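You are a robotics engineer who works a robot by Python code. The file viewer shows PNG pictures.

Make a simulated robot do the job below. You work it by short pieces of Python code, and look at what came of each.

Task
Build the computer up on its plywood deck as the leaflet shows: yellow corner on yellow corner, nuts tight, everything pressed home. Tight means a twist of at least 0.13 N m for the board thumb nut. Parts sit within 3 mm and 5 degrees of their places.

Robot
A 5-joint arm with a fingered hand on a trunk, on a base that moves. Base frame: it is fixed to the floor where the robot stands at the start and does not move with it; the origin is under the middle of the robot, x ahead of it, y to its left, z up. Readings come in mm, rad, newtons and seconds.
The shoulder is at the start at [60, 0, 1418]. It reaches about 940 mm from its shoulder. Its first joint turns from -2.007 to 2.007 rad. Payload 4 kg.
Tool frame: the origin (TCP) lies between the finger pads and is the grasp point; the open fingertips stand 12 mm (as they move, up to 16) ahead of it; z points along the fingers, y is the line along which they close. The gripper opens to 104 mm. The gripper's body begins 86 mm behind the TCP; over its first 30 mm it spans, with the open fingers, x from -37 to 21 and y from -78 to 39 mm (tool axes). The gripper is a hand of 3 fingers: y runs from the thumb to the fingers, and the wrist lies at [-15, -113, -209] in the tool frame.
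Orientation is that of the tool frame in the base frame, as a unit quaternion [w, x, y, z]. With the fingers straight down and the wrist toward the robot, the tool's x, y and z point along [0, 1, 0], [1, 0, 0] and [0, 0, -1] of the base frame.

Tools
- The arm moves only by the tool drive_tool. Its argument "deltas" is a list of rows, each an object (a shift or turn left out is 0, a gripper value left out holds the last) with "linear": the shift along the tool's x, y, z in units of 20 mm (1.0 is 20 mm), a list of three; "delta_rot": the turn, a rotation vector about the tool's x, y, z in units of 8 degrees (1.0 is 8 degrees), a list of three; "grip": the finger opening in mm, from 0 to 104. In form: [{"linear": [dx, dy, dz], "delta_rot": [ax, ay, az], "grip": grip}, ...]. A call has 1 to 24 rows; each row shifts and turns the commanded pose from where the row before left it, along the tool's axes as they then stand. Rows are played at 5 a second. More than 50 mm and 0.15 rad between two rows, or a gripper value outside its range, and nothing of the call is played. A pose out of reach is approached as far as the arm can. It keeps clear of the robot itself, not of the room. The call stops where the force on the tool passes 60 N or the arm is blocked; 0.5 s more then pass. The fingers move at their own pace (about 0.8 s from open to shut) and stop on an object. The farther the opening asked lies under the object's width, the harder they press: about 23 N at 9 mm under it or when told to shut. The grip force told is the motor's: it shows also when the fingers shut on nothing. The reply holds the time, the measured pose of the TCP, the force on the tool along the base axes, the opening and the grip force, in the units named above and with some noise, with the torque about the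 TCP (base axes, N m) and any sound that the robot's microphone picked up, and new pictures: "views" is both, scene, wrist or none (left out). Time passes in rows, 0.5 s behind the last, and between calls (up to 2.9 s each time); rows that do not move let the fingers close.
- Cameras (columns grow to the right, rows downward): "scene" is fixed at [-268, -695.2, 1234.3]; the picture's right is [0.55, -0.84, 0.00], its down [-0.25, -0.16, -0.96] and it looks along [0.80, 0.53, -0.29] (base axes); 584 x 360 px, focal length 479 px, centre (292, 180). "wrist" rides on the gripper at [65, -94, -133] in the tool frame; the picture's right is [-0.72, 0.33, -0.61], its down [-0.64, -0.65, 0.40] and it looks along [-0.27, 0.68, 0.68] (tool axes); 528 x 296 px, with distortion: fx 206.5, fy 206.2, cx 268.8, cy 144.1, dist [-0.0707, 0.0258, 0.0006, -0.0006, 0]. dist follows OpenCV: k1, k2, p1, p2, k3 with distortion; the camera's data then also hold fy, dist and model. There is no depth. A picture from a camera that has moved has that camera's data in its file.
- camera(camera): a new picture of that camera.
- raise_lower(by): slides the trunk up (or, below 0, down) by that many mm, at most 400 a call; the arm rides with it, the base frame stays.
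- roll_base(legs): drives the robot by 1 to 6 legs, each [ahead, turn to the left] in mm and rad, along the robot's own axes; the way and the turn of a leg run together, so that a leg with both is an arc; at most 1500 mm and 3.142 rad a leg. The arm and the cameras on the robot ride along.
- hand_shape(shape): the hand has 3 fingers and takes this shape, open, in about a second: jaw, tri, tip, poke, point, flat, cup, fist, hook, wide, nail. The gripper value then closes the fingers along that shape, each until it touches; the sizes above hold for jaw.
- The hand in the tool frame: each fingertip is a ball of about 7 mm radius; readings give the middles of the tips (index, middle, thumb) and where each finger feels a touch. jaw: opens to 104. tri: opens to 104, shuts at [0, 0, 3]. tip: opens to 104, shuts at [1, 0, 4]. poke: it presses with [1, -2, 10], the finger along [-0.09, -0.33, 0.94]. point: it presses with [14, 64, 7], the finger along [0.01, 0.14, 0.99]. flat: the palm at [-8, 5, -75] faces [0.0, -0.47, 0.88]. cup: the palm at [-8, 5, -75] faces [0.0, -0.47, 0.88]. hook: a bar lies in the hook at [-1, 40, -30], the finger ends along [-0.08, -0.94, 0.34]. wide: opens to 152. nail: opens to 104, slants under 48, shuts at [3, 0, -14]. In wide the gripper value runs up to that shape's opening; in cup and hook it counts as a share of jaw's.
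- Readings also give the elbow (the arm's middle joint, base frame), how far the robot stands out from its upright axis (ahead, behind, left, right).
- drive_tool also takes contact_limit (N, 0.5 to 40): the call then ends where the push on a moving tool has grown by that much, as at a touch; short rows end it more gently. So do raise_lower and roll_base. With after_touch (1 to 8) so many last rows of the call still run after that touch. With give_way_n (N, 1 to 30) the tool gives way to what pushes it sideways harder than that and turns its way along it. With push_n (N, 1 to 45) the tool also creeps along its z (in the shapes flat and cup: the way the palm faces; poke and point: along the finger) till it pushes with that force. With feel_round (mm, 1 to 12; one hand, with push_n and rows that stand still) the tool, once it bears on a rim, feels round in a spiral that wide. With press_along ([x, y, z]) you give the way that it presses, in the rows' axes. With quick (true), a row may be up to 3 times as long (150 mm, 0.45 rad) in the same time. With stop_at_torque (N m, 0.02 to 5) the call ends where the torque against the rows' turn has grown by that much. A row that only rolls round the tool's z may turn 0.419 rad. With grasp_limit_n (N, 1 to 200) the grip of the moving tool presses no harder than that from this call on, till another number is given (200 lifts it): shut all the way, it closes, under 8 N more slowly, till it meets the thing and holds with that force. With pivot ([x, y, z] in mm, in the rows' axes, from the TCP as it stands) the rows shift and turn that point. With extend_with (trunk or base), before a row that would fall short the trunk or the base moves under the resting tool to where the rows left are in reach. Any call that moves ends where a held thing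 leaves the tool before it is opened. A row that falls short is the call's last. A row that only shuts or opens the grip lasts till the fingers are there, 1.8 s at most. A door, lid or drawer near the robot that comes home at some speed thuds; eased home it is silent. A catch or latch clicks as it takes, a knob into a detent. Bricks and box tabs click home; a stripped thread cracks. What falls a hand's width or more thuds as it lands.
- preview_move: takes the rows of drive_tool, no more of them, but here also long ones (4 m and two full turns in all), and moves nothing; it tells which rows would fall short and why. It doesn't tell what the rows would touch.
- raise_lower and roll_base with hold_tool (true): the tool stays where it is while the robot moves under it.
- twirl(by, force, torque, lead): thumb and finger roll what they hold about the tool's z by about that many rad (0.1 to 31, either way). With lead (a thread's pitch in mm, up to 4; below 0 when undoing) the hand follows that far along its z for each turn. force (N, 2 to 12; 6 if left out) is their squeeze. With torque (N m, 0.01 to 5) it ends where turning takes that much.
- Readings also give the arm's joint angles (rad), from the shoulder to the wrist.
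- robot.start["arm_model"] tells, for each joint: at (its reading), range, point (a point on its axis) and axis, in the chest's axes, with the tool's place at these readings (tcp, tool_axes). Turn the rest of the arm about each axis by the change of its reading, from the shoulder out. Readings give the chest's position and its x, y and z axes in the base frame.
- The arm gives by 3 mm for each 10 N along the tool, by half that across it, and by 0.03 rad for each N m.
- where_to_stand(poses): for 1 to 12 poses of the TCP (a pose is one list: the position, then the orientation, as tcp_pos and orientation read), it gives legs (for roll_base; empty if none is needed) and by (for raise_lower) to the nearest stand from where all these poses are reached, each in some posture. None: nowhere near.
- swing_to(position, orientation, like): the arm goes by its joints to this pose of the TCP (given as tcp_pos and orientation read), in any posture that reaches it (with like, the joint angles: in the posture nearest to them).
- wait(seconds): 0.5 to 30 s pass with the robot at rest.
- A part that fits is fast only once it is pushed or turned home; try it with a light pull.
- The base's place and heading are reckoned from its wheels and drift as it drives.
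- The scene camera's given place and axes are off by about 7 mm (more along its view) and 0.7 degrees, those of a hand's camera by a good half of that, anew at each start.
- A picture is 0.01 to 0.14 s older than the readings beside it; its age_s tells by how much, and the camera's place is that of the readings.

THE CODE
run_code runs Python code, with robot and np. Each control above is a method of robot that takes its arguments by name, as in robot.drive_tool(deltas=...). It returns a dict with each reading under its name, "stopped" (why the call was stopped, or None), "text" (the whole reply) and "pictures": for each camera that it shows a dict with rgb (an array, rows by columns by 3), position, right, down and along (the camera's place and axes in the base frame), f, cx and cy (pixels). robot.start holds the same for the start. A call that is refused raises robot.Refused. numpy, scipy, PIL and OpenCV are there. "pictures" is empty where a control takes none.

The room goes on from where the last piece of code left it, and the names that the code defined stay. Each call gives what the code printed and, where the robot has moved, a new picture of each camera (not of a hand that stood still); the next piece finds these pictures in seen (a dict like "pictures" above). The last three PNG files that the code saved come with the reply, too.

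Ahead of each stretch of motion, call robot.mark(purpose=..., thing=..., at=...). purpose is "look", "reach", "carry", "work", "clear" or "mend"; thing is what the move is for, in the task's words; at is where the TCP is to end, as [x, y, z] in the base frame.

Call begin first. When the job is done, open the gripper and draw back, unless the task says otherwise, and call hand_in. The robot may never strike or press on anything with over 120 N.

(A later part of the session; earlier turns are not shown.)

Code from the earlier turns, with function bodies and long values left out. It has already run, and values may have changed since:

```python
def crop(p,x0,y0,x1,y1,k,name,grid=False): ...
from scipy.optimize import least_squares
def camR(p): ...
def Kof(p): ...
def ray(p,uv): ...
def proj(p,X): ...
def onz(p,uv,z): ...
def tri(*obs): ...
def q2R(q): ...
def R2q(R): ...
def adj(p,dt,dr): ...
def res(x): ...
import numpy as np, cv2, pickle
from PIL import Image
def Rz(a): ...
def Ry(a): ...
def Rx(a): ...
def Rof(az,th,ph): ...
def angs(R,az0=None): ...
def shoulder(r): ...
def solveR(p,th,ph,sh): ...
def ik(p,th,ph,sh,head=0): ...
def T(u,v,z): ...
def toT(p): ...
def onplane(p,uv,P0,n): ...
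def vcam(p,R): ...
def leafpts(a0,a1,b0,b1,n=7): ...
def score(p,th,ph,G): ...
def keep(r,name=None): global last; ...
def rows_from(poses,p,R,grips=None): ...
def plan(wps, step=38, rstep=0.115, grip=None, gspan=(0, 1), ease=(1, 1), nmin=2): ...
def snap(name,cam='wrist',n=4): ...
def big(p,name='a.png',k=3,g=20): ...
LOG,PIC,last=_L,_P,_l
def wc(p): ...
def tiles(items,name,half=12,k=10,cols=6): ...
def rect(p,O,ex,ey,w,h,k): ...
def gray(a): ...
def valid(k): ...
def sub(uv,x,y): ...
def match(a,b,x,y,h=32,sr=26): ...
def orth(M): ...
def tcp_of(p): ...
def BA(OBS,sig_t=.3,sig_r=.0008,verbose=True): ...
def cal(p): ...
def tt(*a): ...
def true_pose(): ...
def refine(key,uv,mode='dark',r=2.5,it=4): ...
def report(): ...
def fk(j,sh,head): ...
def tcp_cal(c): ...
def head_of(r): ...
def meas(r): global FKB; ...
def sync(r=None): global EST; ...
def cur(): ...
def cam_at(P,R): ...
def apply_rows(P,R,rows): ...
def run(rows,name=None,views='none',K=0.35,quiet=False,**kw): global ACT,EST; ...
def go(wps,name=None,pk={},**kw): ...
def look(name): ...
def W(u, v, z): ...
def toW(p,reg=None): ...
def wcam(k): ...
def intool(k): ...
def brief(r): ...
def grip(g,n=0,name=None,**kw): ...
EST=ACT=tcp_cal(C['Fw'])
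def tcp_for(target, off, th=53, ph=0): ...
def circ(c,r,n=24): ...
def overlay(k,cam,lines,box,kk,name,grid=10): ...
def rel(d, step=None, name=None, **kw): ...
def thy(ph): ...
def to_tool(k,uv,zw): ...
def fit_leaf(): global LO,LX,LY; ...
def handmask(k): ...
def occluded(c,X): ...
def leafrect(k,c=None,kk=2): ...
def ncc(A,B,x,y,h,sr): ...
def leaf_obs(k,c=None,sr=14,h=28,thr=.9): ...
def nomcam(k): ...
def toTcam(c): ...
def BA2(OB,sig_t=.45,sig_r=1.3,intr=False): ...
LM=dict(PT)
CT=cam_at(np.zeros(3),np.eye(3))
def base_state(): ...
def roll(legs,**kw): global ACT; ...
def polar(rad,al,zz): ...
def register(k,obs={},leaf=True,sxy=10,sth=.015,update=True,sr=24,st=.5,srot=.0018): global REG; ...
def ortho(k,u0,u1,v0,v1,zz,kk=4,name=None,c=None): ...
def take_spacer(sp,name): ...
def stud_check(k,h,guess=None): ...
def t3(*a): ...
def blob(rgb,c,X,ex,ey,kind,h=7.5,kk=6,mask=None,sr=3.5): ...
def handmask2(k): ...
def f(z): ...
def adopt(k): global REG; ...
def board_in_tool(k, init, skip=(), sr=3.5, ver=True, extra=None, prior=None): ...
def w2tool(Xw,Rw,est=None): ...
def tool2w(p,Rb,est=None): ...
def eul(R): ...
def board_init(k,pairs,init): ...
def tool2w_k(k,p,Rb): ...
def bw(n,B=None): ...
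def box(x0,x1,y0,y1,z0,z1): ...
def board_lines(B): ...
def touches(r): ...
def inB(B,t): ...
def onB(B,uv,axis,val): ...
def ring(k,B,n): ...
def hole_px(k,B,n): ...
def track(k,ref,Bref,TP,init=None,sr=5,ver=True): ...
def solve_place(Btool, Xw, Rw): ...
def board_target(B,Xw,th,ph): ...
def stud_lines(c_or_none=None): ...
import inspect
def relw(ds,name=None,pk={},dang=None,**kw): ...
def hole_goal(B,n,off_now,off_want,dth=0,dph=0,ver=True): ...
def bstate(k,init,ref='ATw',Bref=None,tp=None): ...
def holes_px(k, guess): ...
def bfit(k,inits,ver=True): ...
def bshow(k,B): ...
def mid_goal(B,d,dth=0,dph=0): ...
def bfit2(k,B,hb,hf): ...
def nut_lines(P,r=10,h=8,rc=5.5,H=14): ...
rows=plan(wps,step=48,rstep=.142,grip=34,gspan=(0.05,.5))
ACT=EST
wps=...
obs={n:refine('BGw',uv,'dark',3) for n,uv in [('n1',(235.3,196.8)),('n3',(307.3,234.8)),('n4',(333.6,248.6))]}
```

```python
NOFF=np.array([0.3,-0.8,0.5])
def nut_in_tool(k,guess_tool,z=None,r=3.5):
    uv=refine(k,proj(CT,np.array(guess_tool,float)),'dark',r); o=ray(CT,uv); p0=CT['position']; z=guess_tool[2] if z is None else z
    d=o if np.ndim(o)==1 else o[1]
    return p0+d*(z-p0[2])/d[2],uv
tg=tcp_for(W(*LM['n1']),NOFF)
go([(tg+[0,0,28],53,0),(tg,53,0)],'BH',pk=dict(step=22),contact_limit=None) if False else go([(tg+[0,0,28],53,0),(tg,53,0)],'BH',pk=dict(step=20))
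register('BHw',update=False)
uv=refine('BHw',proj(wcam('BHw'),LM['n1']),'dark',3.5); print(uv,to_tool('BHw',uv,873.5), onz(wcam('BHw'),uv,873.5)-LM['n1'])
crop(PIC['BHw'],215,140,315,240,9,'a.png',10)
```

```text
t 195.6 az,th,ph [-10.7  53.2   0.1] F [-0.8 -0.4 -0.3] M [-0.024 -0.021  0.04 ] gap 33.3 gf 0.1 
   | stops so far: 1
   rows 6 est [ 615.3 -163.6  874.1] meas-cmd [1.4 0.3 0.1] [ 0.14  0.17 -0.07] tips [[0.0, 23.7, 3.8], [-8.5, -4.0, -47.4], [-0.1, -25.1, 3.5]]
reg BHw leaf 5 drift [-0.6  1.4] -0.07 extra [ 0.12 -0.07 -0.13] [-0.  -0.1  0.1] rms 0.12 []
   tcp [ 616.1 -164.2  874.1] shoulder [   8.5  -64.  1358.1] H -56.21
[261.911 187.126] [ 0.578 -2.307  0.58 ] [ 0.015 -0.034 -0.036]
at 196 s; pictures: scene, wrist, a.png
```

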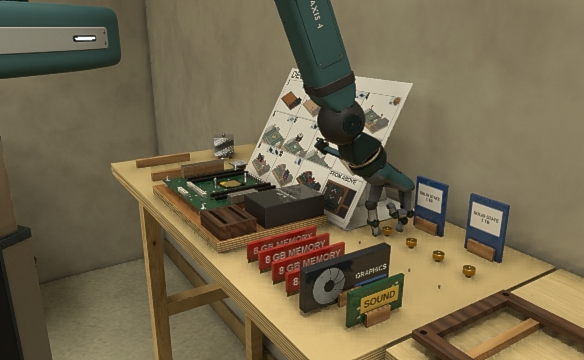

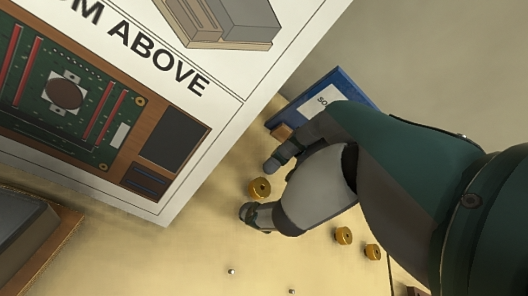

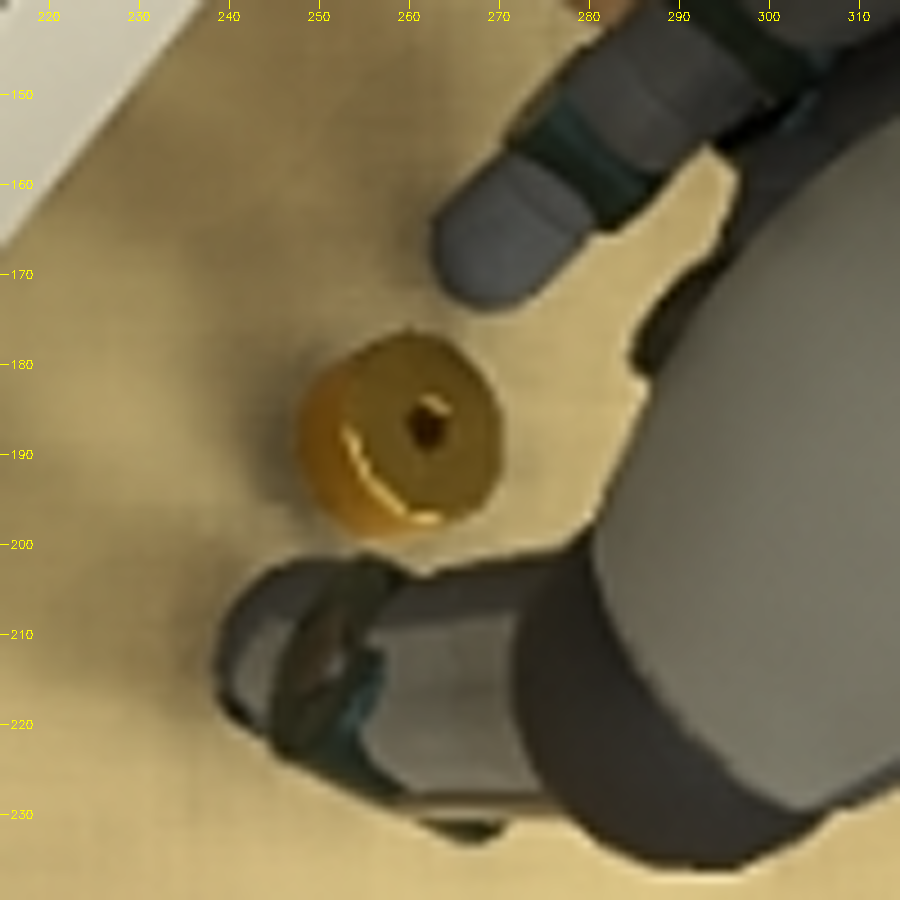

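```python
def tshift(d):
    p,R,a=cur(); return (p+R@np.array(d,float),np.rad2deg(a[1]),np.rad2deg(a[2]))
def close_on(d,limit,name,g0=None,g=0,n=2):
    rows,_=plan([tshift(d)],nmin=1)
    if g0 is not None: rows[0]['grip']=g0
    rows+= [dict(grip=g)]*1+[dict()]*n
    return run(rows,name,grasp_limit_n=limit)
close_on([0.3,-1.5,0],8,'BI',g0=27)
print(touches(last))
uv=refine('BIw',uv,'dark',3.5); print(uv,to_tool('BIw',uv,873.5))
crop(PIC['BIw'],215,140,315,240,9,'a.png',10)
```

```text
t 197.8 az,th,ph [-10.7  53.2   0.1] F [ 0.7 -0.6  0. ] M [ 0.021 -0.024  0.   ] gap 14.3 gf 7.5 
   | mean force: [0.61, -0.42, -0.17]
   | touch: [[0.6, 8.0, 4.1], -, [-1.0, -8.6, 2.6]]
   | stops so far: 1
   rows 4 est [ 613.9 -162.8  874. ] meas-cmd [ 0.2  0.7 -0.1] [ 0.09  0.09 -0.07] tips [[0.9, 13.5, 3.5], [-8.8, -2.8, -55.0], [0.2, -14.4, 2.9]]
[[0.6, 8.0, 4.1], None, [-1.0, -8.6, 2.6]]
[263.045 185.818] [ 0.136 -0.564  0.536]
at 198 s; pictures: scene, wrist, a.png
```

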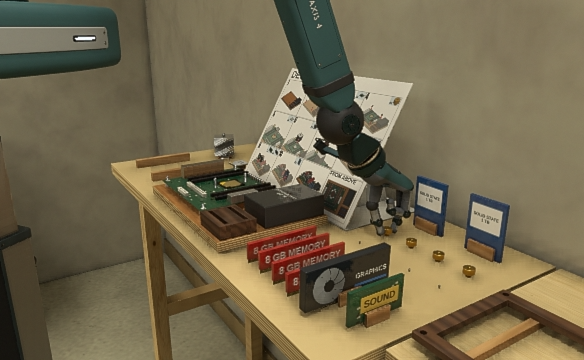

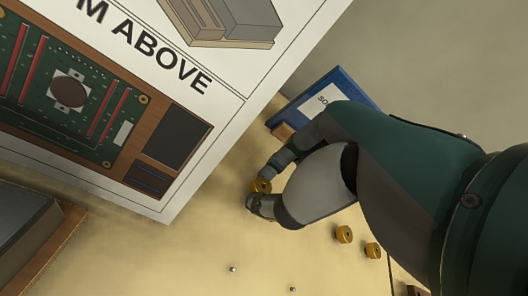

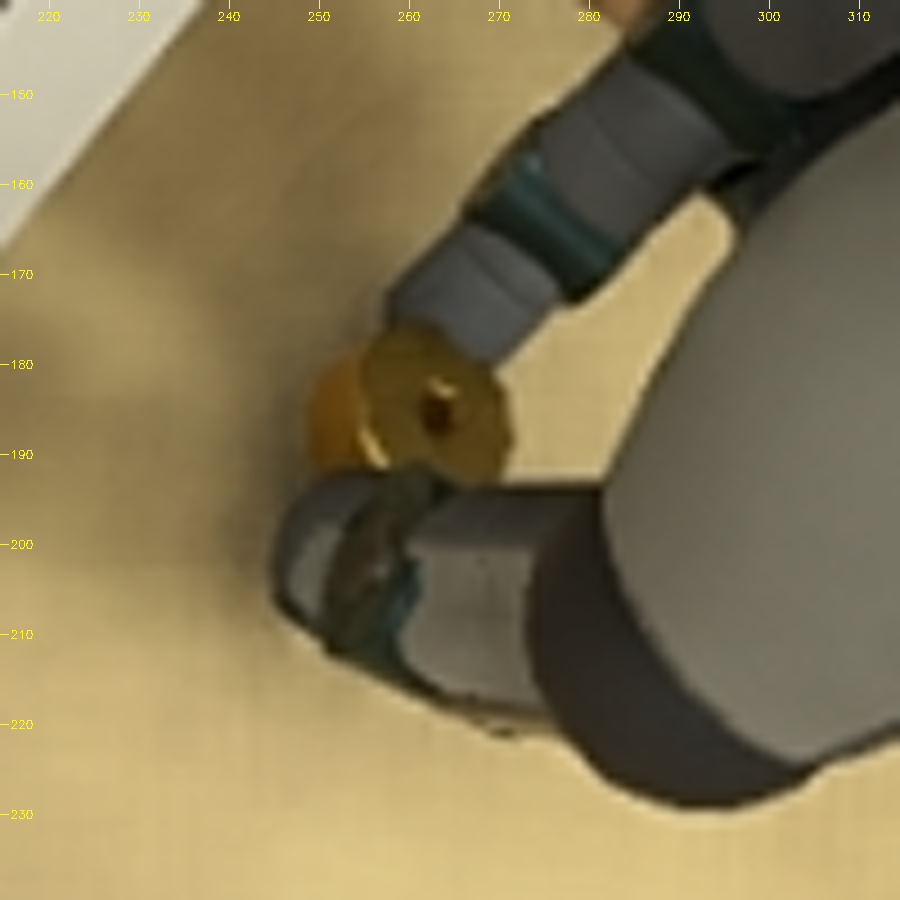

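```python
NT=np.array([0.2,-0.6,0.5])
def over_stud(n,h,off=None): return tcp_for(W(*(LM['s'+n+'t']+[0,0,14+h])),NT if off is None else off)
robot.mark(purpose='carry',thing='thumb nut',at=list(over_stud('BR',-1)))
rel((0,0,16),pk=dict(step=6))
tg=over_stud('BR',5)
go([(W(600,-158,930),53,0),(W(555,-90,962),53,0),(W(524,30,958),53,0),(tg+[0,0,14],53,0),(tg,53,0)],'BJ')
register('BJw',update=False); adopt('BJw')
overlay('BJw',wcam('BJw'),stud_lines(),(215,140,315,240),9,'a.png'); big(PIC['BJw'],'b.png')
```

```text
t 199.1 az,th,ph [-10.7  53.2   0.1] F [-0.7 -0.9 -0.7] M [-0.009 -0.004  0.05 ] gap 13.3 gf 8.7 
   | touch: [[1.9, 7.7, 4.2], -, [-0.1, -9.7, 2.5]]
   | stops so far: 1
   rows 5 est [ 613.8 -162.8  890.2] meas-cmd [-0.3 -0.2  0.6] [ 0.05  0.05 -0.09] tips [[0.9, 13.5, 3.5], [-9.6, -1.8, -58.3], [-0.1, -14.7, 3.3]]
t 202.1 az,th,ph [12.3 53.1 -0.2] F [ 0.1  0.6 -0.1] M [-0.022  0.001  0.   ] gap 12.9 gf 8.2 
   | touch: [[2.0, 7.1, 3.9], -, [0.7, -10.0, 3.1]]
   | stops so far: 1
   rows 10 est [521.1  63.6 922.6] meas-cmd [-1.4 -0.4 -0.4] [-0.11  0.02  0.12] tips [[1.2, 12.9, 4.6], [-8.9, -1.2, -59.2], [0.5, -15.0, 3.4]]
reg BJw leaf 30 drift [1.3 3.6] -0.22 extra [-0.52  0.28  0.68] [1.3 0.6 0.8] rms 0.05 []
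   tcp [519.6  62.  922.6] shoulder [   8.5  -64.  1358.1] H -56.2
tcp [519.5  61.9 921.6] dz -1.0
at 202 s; pictures: scene, wrist, a.png, b.png
```

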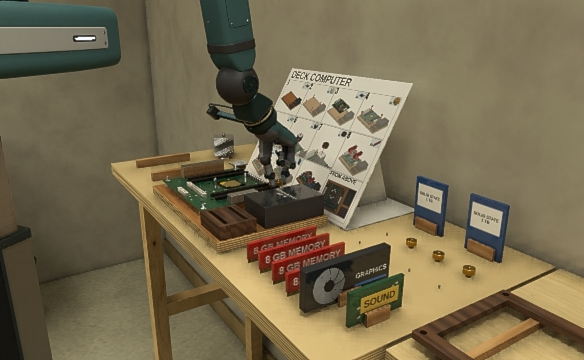

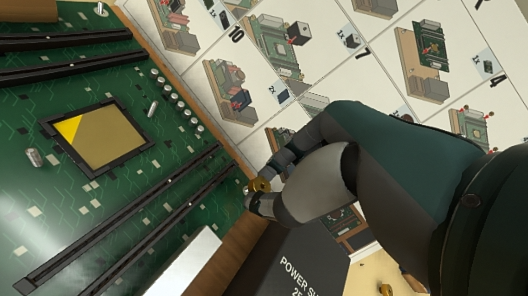

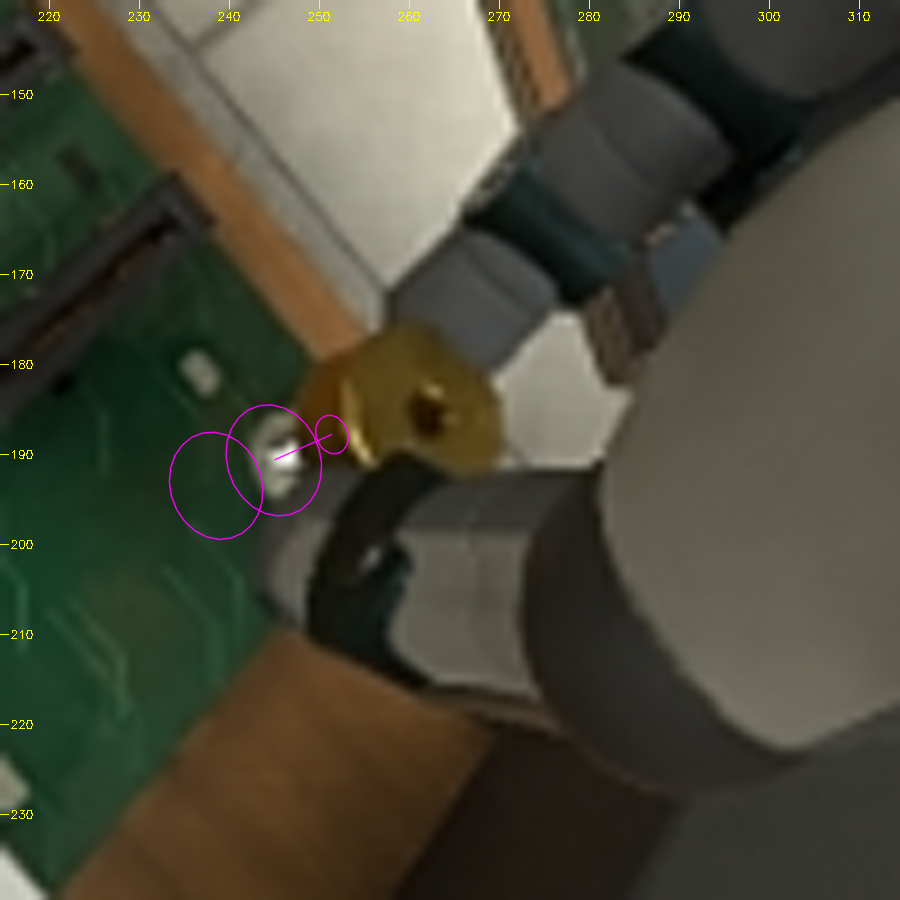

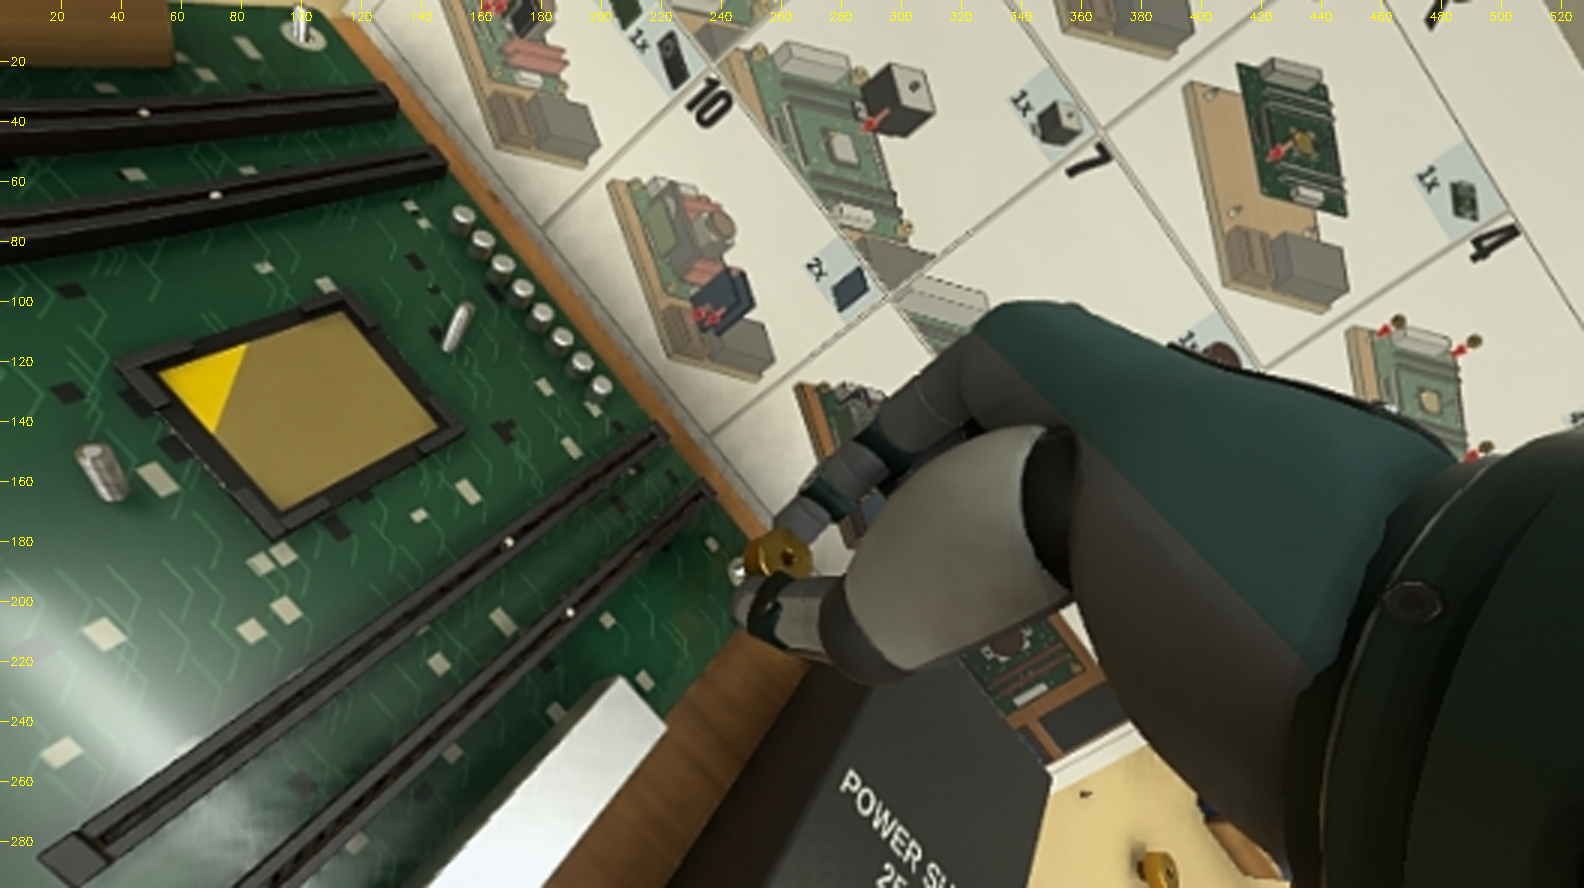

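```python
def nut_model(P,ax=(0,0,1),r=8.9,h=8.5):
    P=np.array(P,float); a=np.array(ax,float); a/=np.linalg.norm(a); e1=np.cross([0,1,0],a); e1/=np.linalg.norm(e1); e2=np.cross(a,e1)
    t=np.linspace(0,2*np.pi,41); C=lambda r,z:P+z*a+r*np.outer(np.cos(t),e1)+r*np.outer(np.sin(t),e2)
    return [C(r,0),(C(r,h),1),(C(4.5,14),2),(C(2,0),3)]
def on_tool_z(uv,z):
    c=dict(CT); return onz_tool(c,uv,z)
def toolz(uv,z):
    f=lambda x:proj(CT,np.array([x[0],x[1],z]))-np.array(uv)
    return np.r_[least_squares(f,[0,0]).x,z]
ims=[]
for k,uv0 in [('BHw',(262,187)),('BIw',(263,186)),('BJw',(262,185))]:
    uv=refine(k,uv0,'dark',3); P=toolz(uv,0.6); print(k,uv,P)
    overlay(k,CT,nut_model(P),(242,168,282,208),13,'a.png',grid=False); ims.append(np.array(Image.open('a.png')))
Image.fromarray(np.hstack(ims)).save('a.png')
c=wcam('BJw'); M=camR(CT).T@camR(c); st=CT['position']+M@(LM['sBRt']-c['position']); print('stud tip in tool',st, 'up in tool',M@[0,0,1])
```

```text
BHw [261.916 187.12 ] [ 0.566 -2.286  0.6  ]
BIw [263.087 185.807] [ 0.073 -0.483  0.6  ]
BJw [262.021 186.022] [ 0.909 -1.35   0.6  ]
stud tip in tool [ 1.537  1.877 18.356] up in tool [-0.001 -0.002 -1.   ]
at 202 s; pictures: a.png
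```

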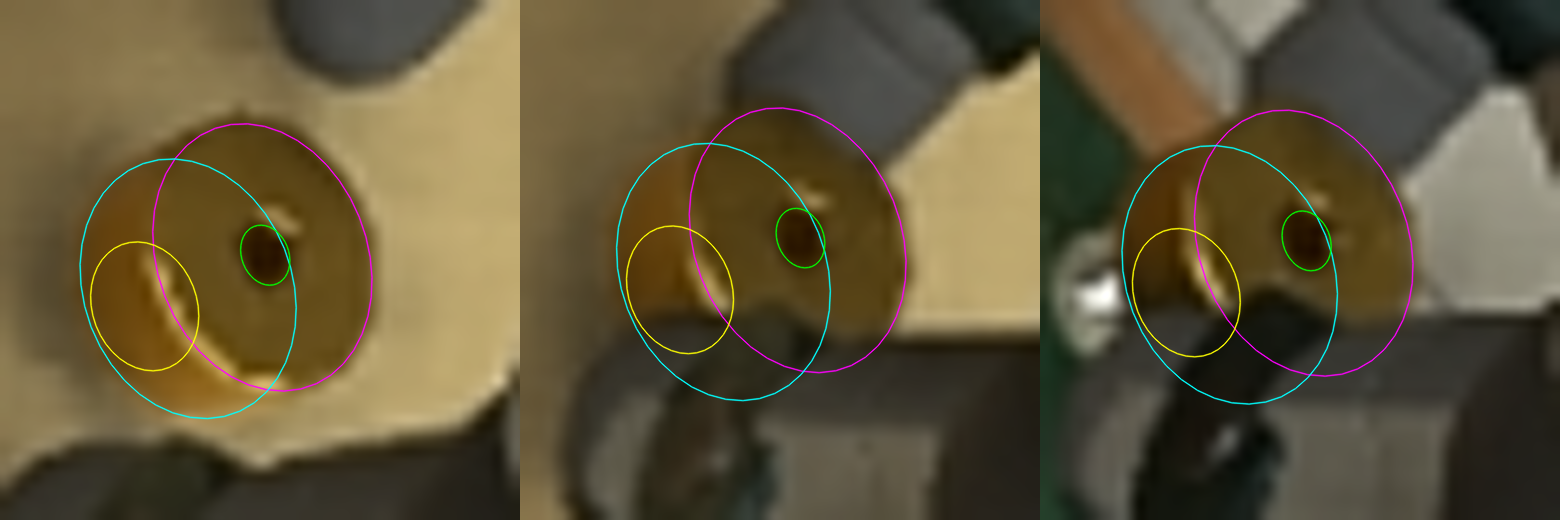

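```python
go([tshift((-0.1,2.9,1.2)),tshift((-0.1,2.9,11))],'BK',pk=dict(step=1.5),contact_limit=2.5)
register('BKw',update=False)
c=wcam('BKw'); M=camR(CT).T@camR(c); st=CT['position']+M@(LM['sBRt']-c['position']); print('stud tip in tool',st)
uv=refine('BKw',(262,186),'dark',3); P=toolz(uv,0.6); print(P)
overlay('BKw',CT,nut_model(P),(232,158,292,218),14,'a.png')
```

```text
t 204.8 az,th,ph [12.4 53.1 -0.1] F [-0.9  0.3  0.5] M [-0.011 -0.026 -0.01 ] gap 11.8 gf 7.9 STOP
   | touch: [[2.5, 8.3, 3.9], -, [0.5, -10.5, 4.0]]
   | stops so far: 1
   | stopped in row 11: the force on the tool changed by as much as was asked; the commanded pose now lies on the row's line, as far along as the tool got
   rows 11 est [521.1  62.  912.3] meas-cmd [-1.3 -0.4  0.8] [-0.07  0.07  0.05] tips [[-0.2, 10.1, 4.5], [-8.9, -1.2, -59.2], [2.0, -14.4, 3.2]]
reg BKw leaf 29 drift [-1.8  0.2] -0.03 extra [-0.23  0.14  0.27] [ 0.3 -0.   0.3] rms 0.06 []
   tcp [522.8  62.1 912.3] shoulder [   7.   -66.4 1358.1] H -56.09
stud tip in tool [ 2.154 -1.384  8.738]
[-0.667 -4.532  0.6  ]
at 205 s; pictures: scene, wrist, a.png
```

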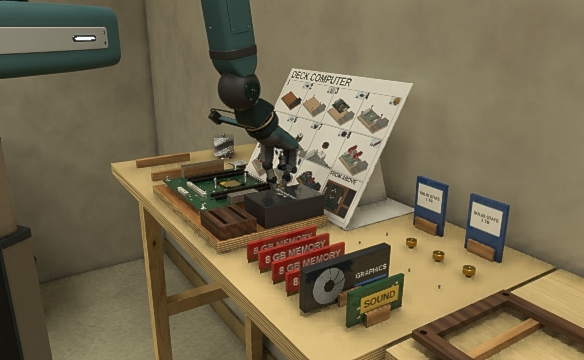

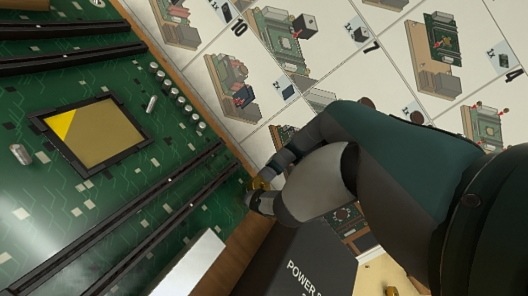

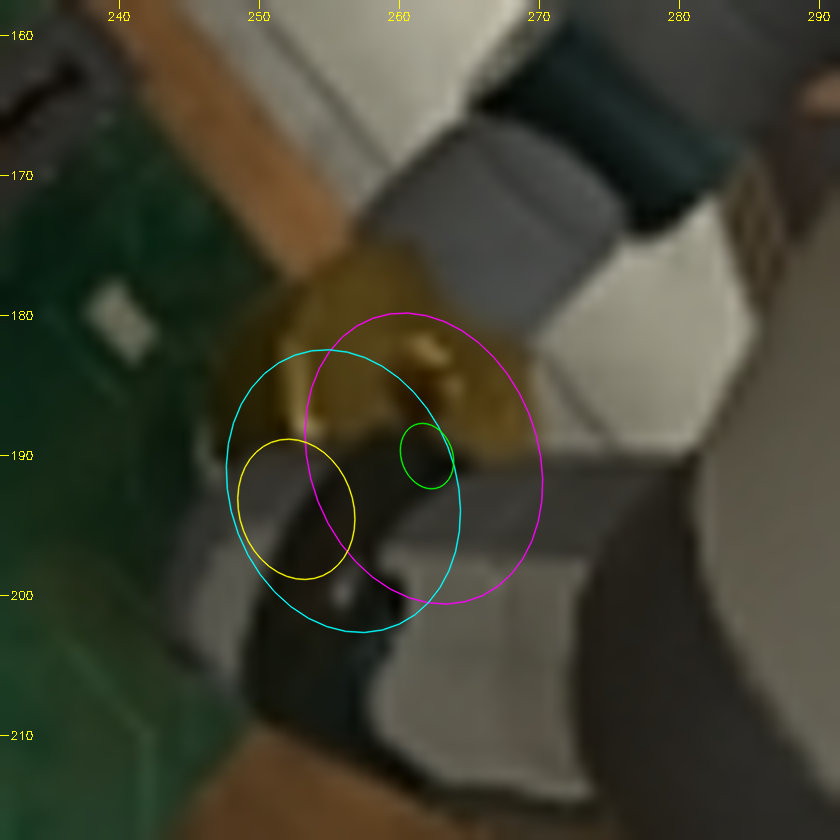

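```python
robot.mark(purpose='work',thing='thumb nut',at=list(over_stud('BR',-9)))
go([tshift((1.2,-0.4,0.3))],pk=dict(nmin=1))
def tw(by,name,**kw):
    global ACT
    r=keep(robot.twirl(by=by,**kw)); sync(); ACT=EST; brief(r)
    for k_ in r:
        if k_ not in ('text','pictures') and ('roll' in k_ or 'twi' in k_ or 'sound' in k_ or 'why' in k_): print(k_,r[k_])
    print('tcp',toW(EST[0]).round(1),r['fingertips']); look(name); return r
r=tw(12,'BL',lead=0.7,torque=0.17,force=6)
print(r['text'])
crop(PIC['BLw'],232,158,292,218,14,'a.png',10)
```

```text
t 205.3 az,th,ph [12.5 53.1 -0.1] F [ 0.6 -0.5  0.8] M [-0.021 -0.052 -0.02 ] gap 11.8 gf 7.9 
   | touch: [[0.7, 8.0, 4.1], -, [0.6, -10.1, 3.1]]
   | stops so far: 1
   rows 1 est [520.7  62.9 912.2] meas-cmd [ 0.7 -0.5  0.4] [ 0.04 -0.06 -0.1 ] tips [[-0.2, 10.1, 4.5], [-8.9, -1.2, -59.2], [0.7, -13.6, 3.0]]
t 239.4 az,th,ph [12.5 53.1 -0.2] F [ 0.   0.2 -0.4] M [-0.005 -0.013  0.01 ] gap 19.6 gf 0.1 
   | stops so far: 1
   | fingers rolled: 12.113
   | strokes: 17
fingers rolled 12.113
tcp [520.8  62.7 910.8] [[6.2, 15.5, 3.7], [-8.8, -3.1, -51.3], [-3.7, -17.1, 3.2]]
time_s: 239.4
tcp_pos: [506.7, -148.8, 910.3]
orientation: [0.0, 0.77, 0.637, -0.001]
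force: [0.1, 0.2, -0.4]
moment: [-0.01, -0.01, 0.01]
finger_gap: 19.6
grip_force: 0.1
shape: tip
fingertips: [[6.2, 15.5, 3.7], [-8.8, -3.1, -51.3], [-3.7, -17.1, 3.2]]
joint angles: [-1.197, 1.141, 0.0, 1.845, 0.0, -0.489, -0.002]
elbow: [302.8, -125.7, 1463.2]
trunk travel left (down, up): [-871.0, 119.0]
robot x, y, heading: [-25.8, -2.5, -1.379]
stands out: [286.0, 286.0, 544.0, 326.0]
chest position: [-26.7, -4.0, 1358.0]
chest axes: [[0.1823, -0.9832, 0.0], [0.9832, 0.1823, -0.0003], [0.0003, 0.0, 1.0]]
stops so far: 1
fingers rolled: 12.113
strokes: 17
at 239 s; pictures: scene, wrist, a.png
```

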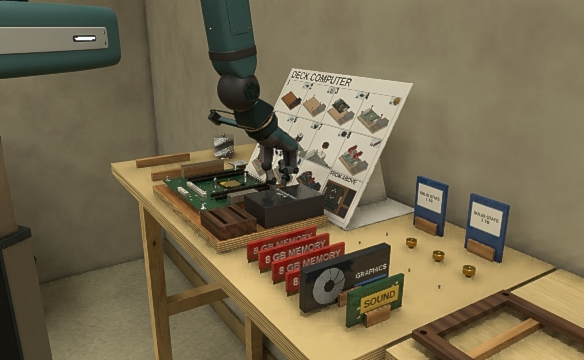

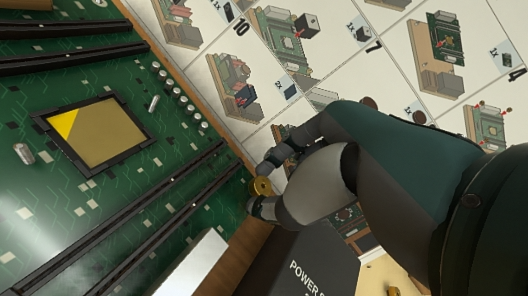

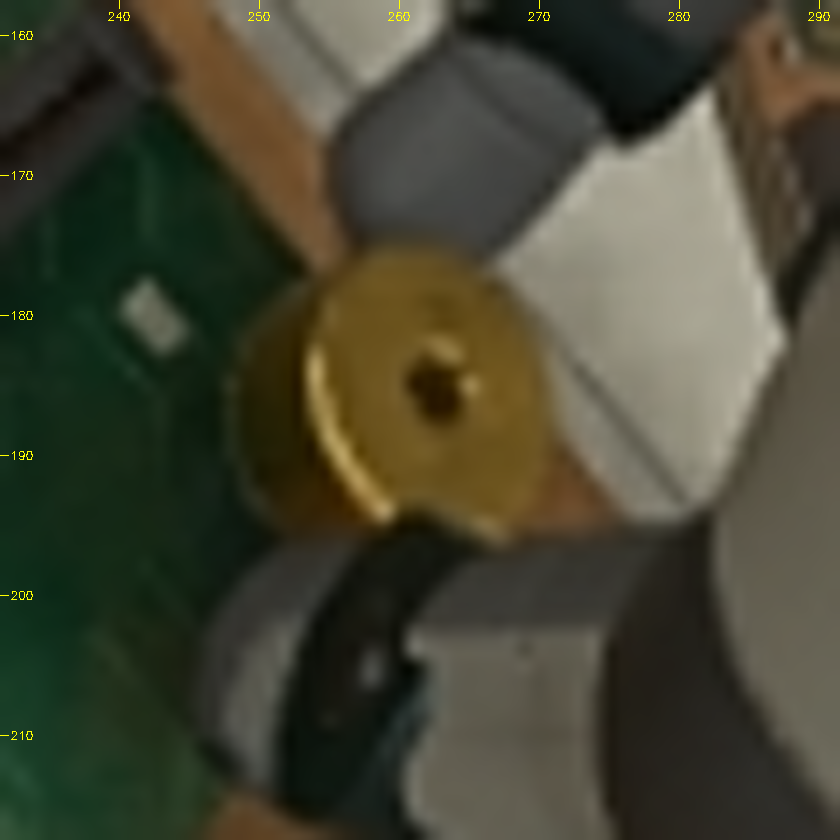

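```python
def nut_height(k,n,uv0=None,show=True):
    register(k,update=False); c=wcam(k); S=LM['s'+n+'t']
    uv0=proj(c,np.r_[S[:2],910]) if uv0 is None else uv0
    uv=refine(k,uv0,'dark',2.5)
    s=least_squares(lambda z:proj(c,np.r_[S[:2],z[0]])-uv,[910]); z=s.x[0]
    M=camR(CT).T@camR(c); tl=CT['position']+M@(np.r_[S[:2],z]-c['position'])
    print('nut top z',round(z,2),'res px',s.fun.round(2),'in tool',tl.round(1))
    if show:
        x,y=uv.astype(int); overlay(k,c,nut_lines(np.r_[S[:2],z],8.9,8.5,4.5),(x-28,y-22,x+22,y+22),14,'a.png')
    return z,tl
nut_height('BLw','BR',(262.6,185.3)); nut_height('BKw','BR',(261.5,185.0),False)
```

```text
reg BLw leaf 29 drift [-1.3 -0.3] -0.0 extra [-0.32  0.18  0.38] [0.6 0.6 0.2] rms 0.06 []
   tcp [522.1  63.  910.8] shoulder [   7.1  -66.6 1358.1] H -56.09
nut top z 910.08 res px [-0.12 -0.27] in tool [ 1.  -0.8  0.1]
reg BKw leaf 29 drift [-0.   0.1] -0.0 extra [-0.22  0.14  0.26] [0.3 0.  0.3] rms 0.06 []
   tcp [522.9  62.  912.3] shoulder [   7.1  -66.6 1358.1] H -56.09
nut top z 910.41 res px [-0.95 -2.21] in tool [ 2.1 -1.4  1.5]
at 239 s; pictures: a.png
```

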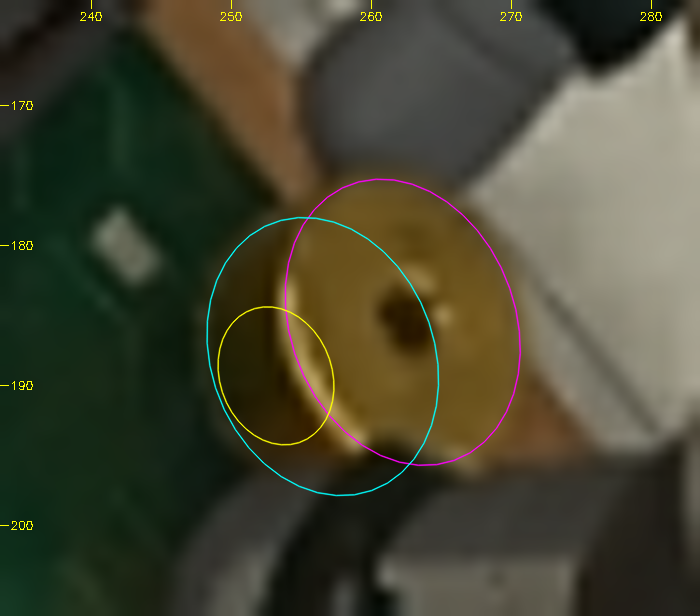

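```python
r=tw(20,'BM',lead=0.7,torque=0.17,force=6)
print(r['text'][-400:])
nut_height('BMw','BR',(262.6,185.3))
```

```text
t 271.4 az,th,ph [12.5 53.1 -0.2] F [-1.3  0.8  0.3] M [ 0.013 -0.005 -0.06 ] gap 12.0 gf 9.2 STOP
   | mean force: [-1.05, 0.65, -0.1]
   | touch: [[0.8, 8.3, 4.8], -, [0.1, -9.3, 2.6]]
   | stops so far: 1
   | fingers rolled: 8.901
   | strokes: 12
   | stopped: the wrist has no room to roll
fingers rolled 8.901
tcp [520.8  62.9 910.4] [[1.3, 13.0, 4.1], [-9.3, -2.3, -58.5], [0.1, -14.9, 2.7]]
3, 0.0, -0.49, -0.002]
elbow: [304.6, -121.3, 1468.0]
trunk travel left (down, up): [-871.0, 119.0]
robot x, y, heading: [-25.8, -2.5, -1.379]
stands out: [286.0, 286.0, 541.0, 326.0]
chest position: [-26.9, -3.9, 1358.0]
chest axes: [[0.1822, -0.9833, 0.0001], [0.9833, 0.1822, -0.0001], [0.0001, 0.0001, 1.0]]
stops so far: 1
fingers rolled: 8.901
strokes: 12
stopped: the wrist has no room to roll
reg BMw leaf 29 drift [-1.2 -0. ] -0.04 extra [-0.29  0.17  0.35] [0.5 0.4 0.2] rms 0.06 []
   tcp [522.   63.3 910.4] shoulder [   6.9  -66.6 1358.1] H -56.1
nut top z 909.1 res px [-0.31 -0.72] in tool [ 0.7 -0.8  0.7]
at 271 s; pictures: scene, wrist, a.png
```

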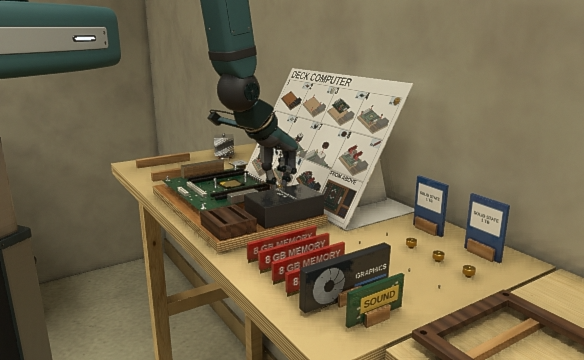

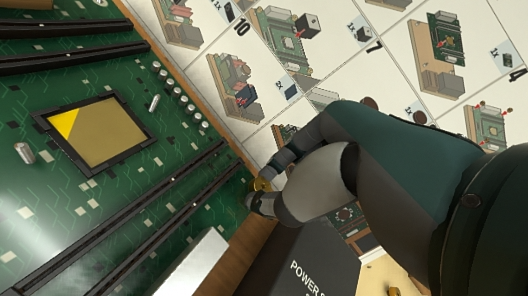

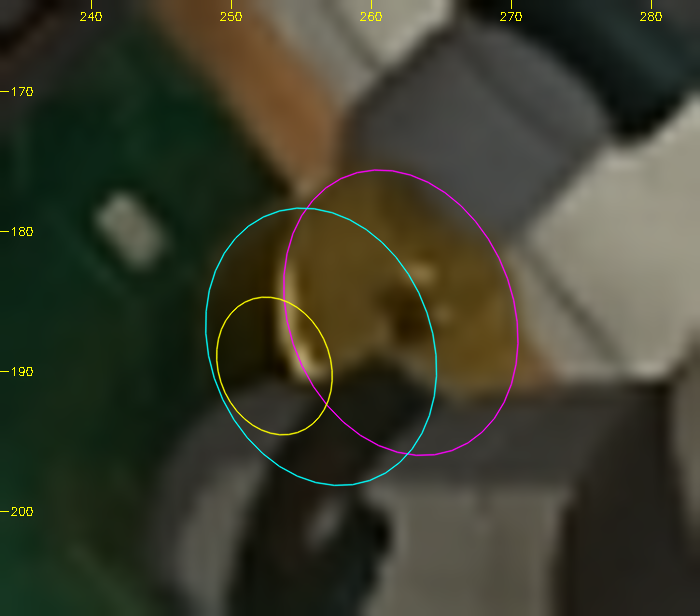

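```python
print([ (p_,round(float(thy(p_)),1)) for p_ in (0,10,20,30,-20)])
PIV=np.array([0.7,-0.8,3.5])
p,R,a=cur(); PV=p+R@PIV
def twist_to(ph,name=None,step=2.5,g=None,**kw):
    p,R,a=cur(); ph0=np.rad2deg(a[2]); n=max(2,int(np.ceil(abs(ph-ph0)/5)))
    wps=[(tcp_for(PV,PIV,thy(x),x),thy(x),x) for x in np.linspace(ph0,ph,n+1)[1:]]
    rows,_=plan(wps,rstep=np.deg2rad(step),step=5)
    if g is not None: rows=[dict(grip=g)]+rows
    return run(rows,name,**kw)
twist_to(12,'BN',g=0,grasp_limit_n=14,stop_at_torque=0.14)
crop(PIC['BNw'],232,158,292,218,14,'a.png',10)
```

```text
[(0, 53.0), (10, 52.6), (20, 51.3), (30, 49.0), (-20, 51.3)]
t 273.2 az,th,ph [11.8 52.3 11.7] F [-0.6 -0.6  1.5] M [-0.035  0.007  0.04 ] gap 12.7 gf 14.0 
   | touch: [[1.9, 7.3, 3.8], -, [-1.4, -8.7, 3.0]]
   | stops so far: 1
   rows 8 est [520.7  62.6 910.1] meas-cmd [ 0.2  0.9 -0.5] [-0.17 -0.22  0.34] tips [[1.7, 12.7, 3.7], [-9.4, -2.7, -59.2], [-1.0, -14.4, 3.1]]
at 273 s; pictures: scene, wrist, a.png
```

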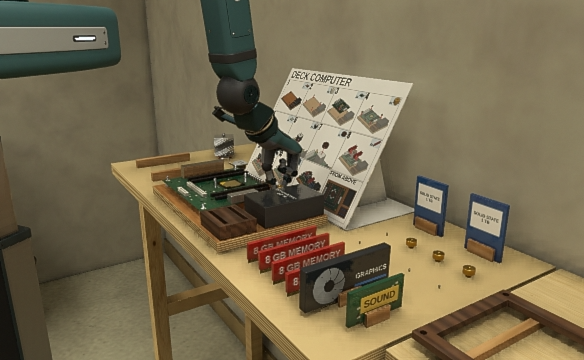

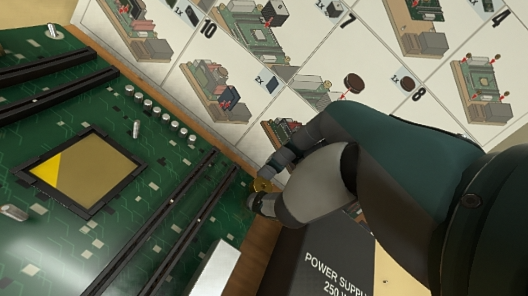

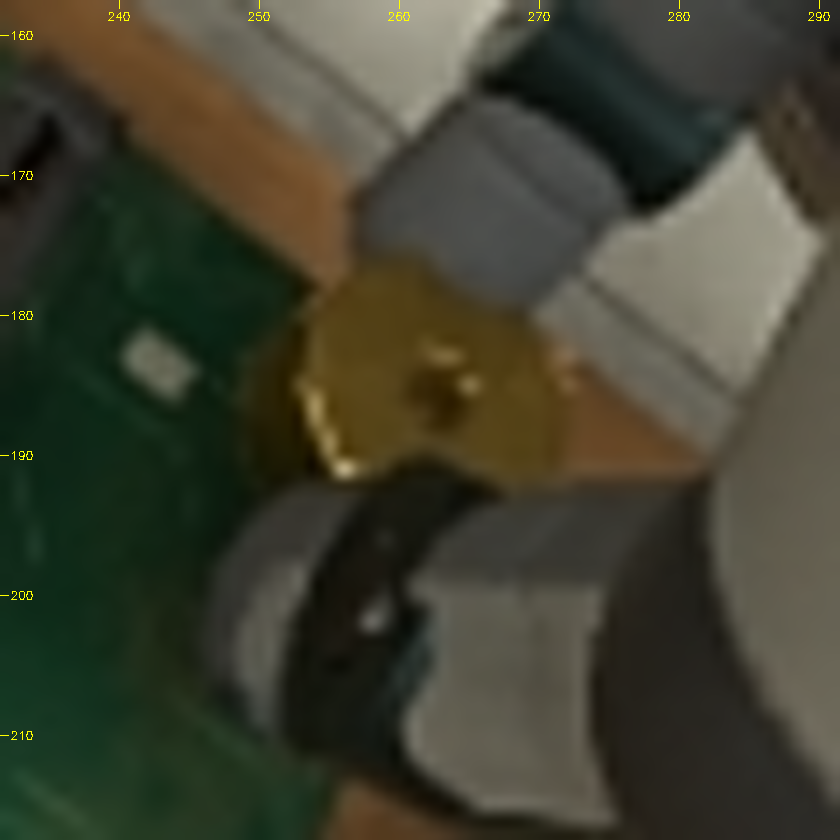

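```python
r=robot.camera(camera='wrist'); print(r.keys(), r['text'])
twist_to(32,'BO',stop_at_torque=0.12)
crop(PIC['BOw'],232,158,292,218,14,'a.png',10)
```

```text
dict_keys(['stopped', 'text', 'taken', 'pictures']) taken
t 276.4 az,th,ph [10.6 48.4 31.6] F [-1.3 -0.  -0.2] M [-0.011 -0.026  0.12 ] gap 12.2 gf 13.8 
   | touch: [[1.0, 8.5, 3.8], -, [1.4, -9.0, 3.6]]
   | stops so far: 1
   rows 10 est [520.1  61.5 910. ] meas-cmd [-0.2  0.5  0.3] [-0.17 -0.21  0.27] tips [[0.9, 13.1, 4.2], [-9.4, -2.7, -59.2], [0.3, -14.2, 3.1]]
at 276 s; pictures: scene, wrist, a.png
```

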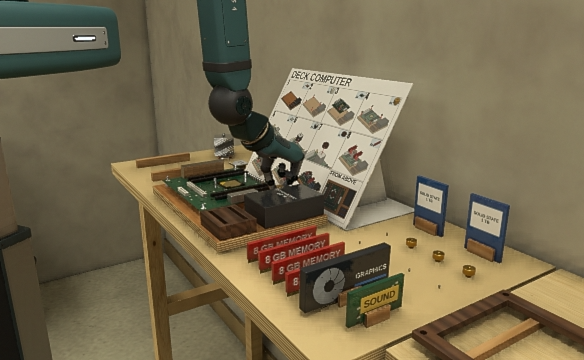

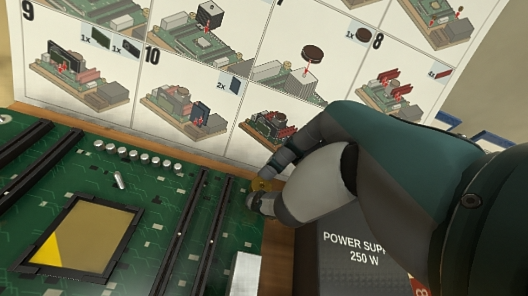

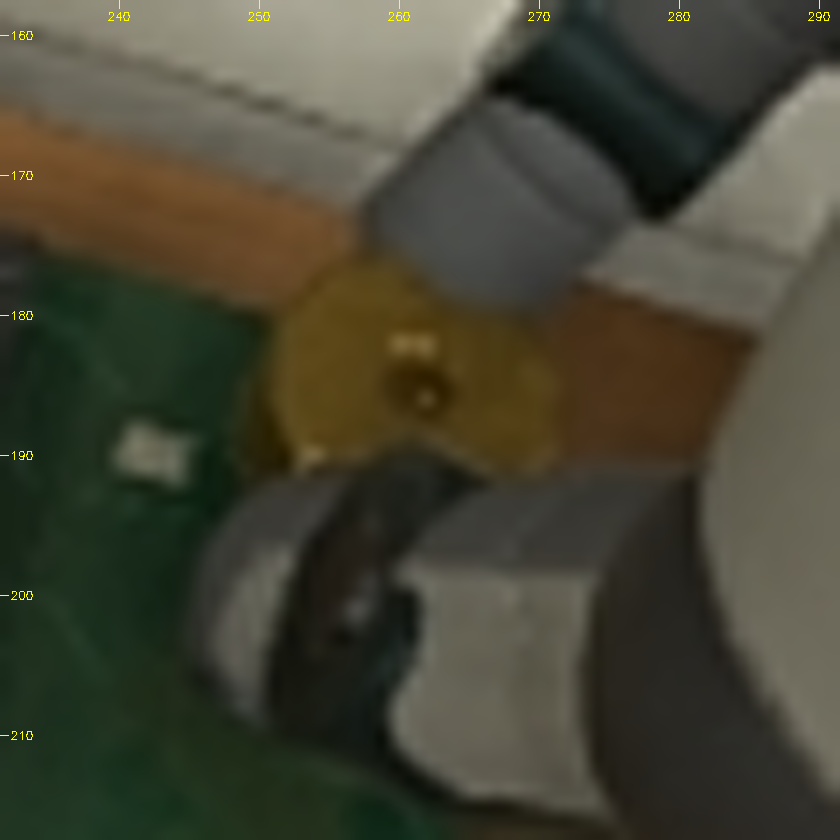

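```python
twist_to(43,'BP',g=0,grasp_limit_n=18,stop_at_torque=0.07,step=1.8)
ms=[last['moment']]
for i in range(2): r=keep(robot.wait(seconds=0.5)); ms.append(r['moment'])
print(ms, r['text'][:400])
crop(PIC['BPw'],232,158,292,218,14,'a.png',10)
```

```text
t 278.7 az,th,ph [10.1 44.5 42.7] F [-3.7 -2.5 -0.2] M [-0.052  0.021  0.09 ] gap 11.6 gf 17.9 
   | touch: [[4.2, 7.8, 4.0], -, [2.8, -9.4, 3.8]]
   | stops so far: 1
   rows 10 est [519.4  60.8 909.6] meas-cmd [-0.8 -0.3 -0.1] [-0.24  0.33  0.06] tips [[4.6, 11.7, 4.2], [-9.4, -2.7, -59.2], [2.0, -13.8, 3.3]]
[[-0.04, 0.04, 0.09], [-0.01, 0.05, 0.1], [-0.03, 0.0, 0.12]] time_s: 279.7
tcp_pos: [504.0, -149.3, 909.5]
orientation: [-0.096, 0.899, 0.36, 0.231]
force: [-4.3, 0.8, -0.1]
mean force: [-3.67, 0.05, -0.24]
moment: [-0.03, 0.0, 0.12]
finger_gap: 11.6
grip_force: 18.0
shape: tip
fingertips: [[4.6, 11.7, 4.2], [-9.4, -2.7, -59.2], [2.0, -13.8, 3.3]]
touch: [[3.7, 8.0, 4.1], -, [3.0, -10.3, 4.0]]
joint angles: [-1.155, 1.216, 0.0, 1.923, 0.0, -0.792, 0.749]
el
at 280 s; pictures: scene, wrist, a.png
```

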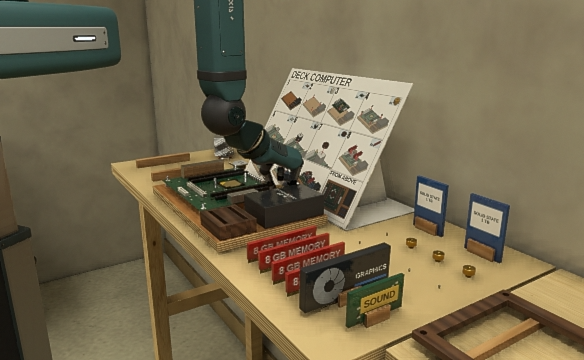

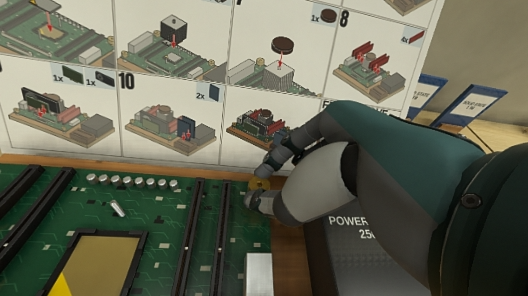

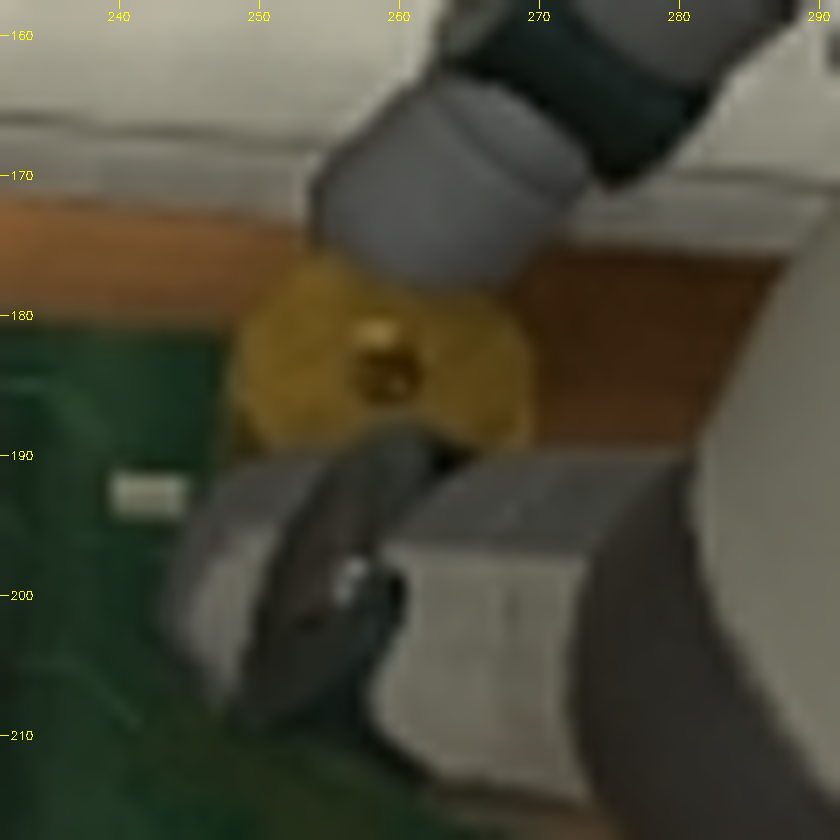

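```python
ims=[]
S=LM['sBRt']
for k in ['BLw','BMw','BNw','BOw','BPw']:
    register(k,update=False)
    ortho(k,S[0]-14,S[0]+14,S[1]-14,S[1]+14,909.0 if k!='BLw' else 910,11,'a.png'); im=np.array(Image.open('a.png')).astype(float); ims.append(np.clip(im*1.7,0,255).astype(np.uint8))
Image.fromarray(np.hstack(ims)).save('a.png')
```

```text
reg BLw leaf 29 drift [-0. -0.] 0.0 extra [-0.32  0.18  0.37] [0.6 0.6 0.2] rms 0.06 []
   tcp [522.1  63.  910.8] shoulder [   7.1  -66.7 1358.1] H -56.1
reg BMw leaf 29 drift [-0.  0.] -0.0 extra [-0.3   0.17  0.34] [0.5 0.4 0.2] rms 0.06 []
   tcp [522.   63.3 910.4] shoulder [   7.1  -66.7 1358.1] H -56.1
reg BNw leaf 26 drift [-1.4  2.1] -0.31 extra [-0.35  0.32  0.67] [ 1.  -0.8  1.7] rms 0.07 []
   tcp [521.7  63.4 910.1] shoulder [   7.1  -66.7 1358.1] H -56.1
reg BOw leaf 35 drift [-1.4  1.5] -0.23 extra [-0.14  0.3   0.42] [ 0.2 -2.2  2.1] rms 0.06 []
   tcp [521.2  62.2 910. ] shoulder [   7.1  -66.7 1358.1] H -56.1
reg BPw leaf 40 drift [-1.5  1.6] -0.1 extra [-0.1   0.54  0.71] [ 2.5 -1.9  4. ] rms 0.07 []
   tcp [520.8  60.2 909.6] shoulder [   7.1  -66.7 1358.1] H -56.1
at 280 s; pictures: a.png
```

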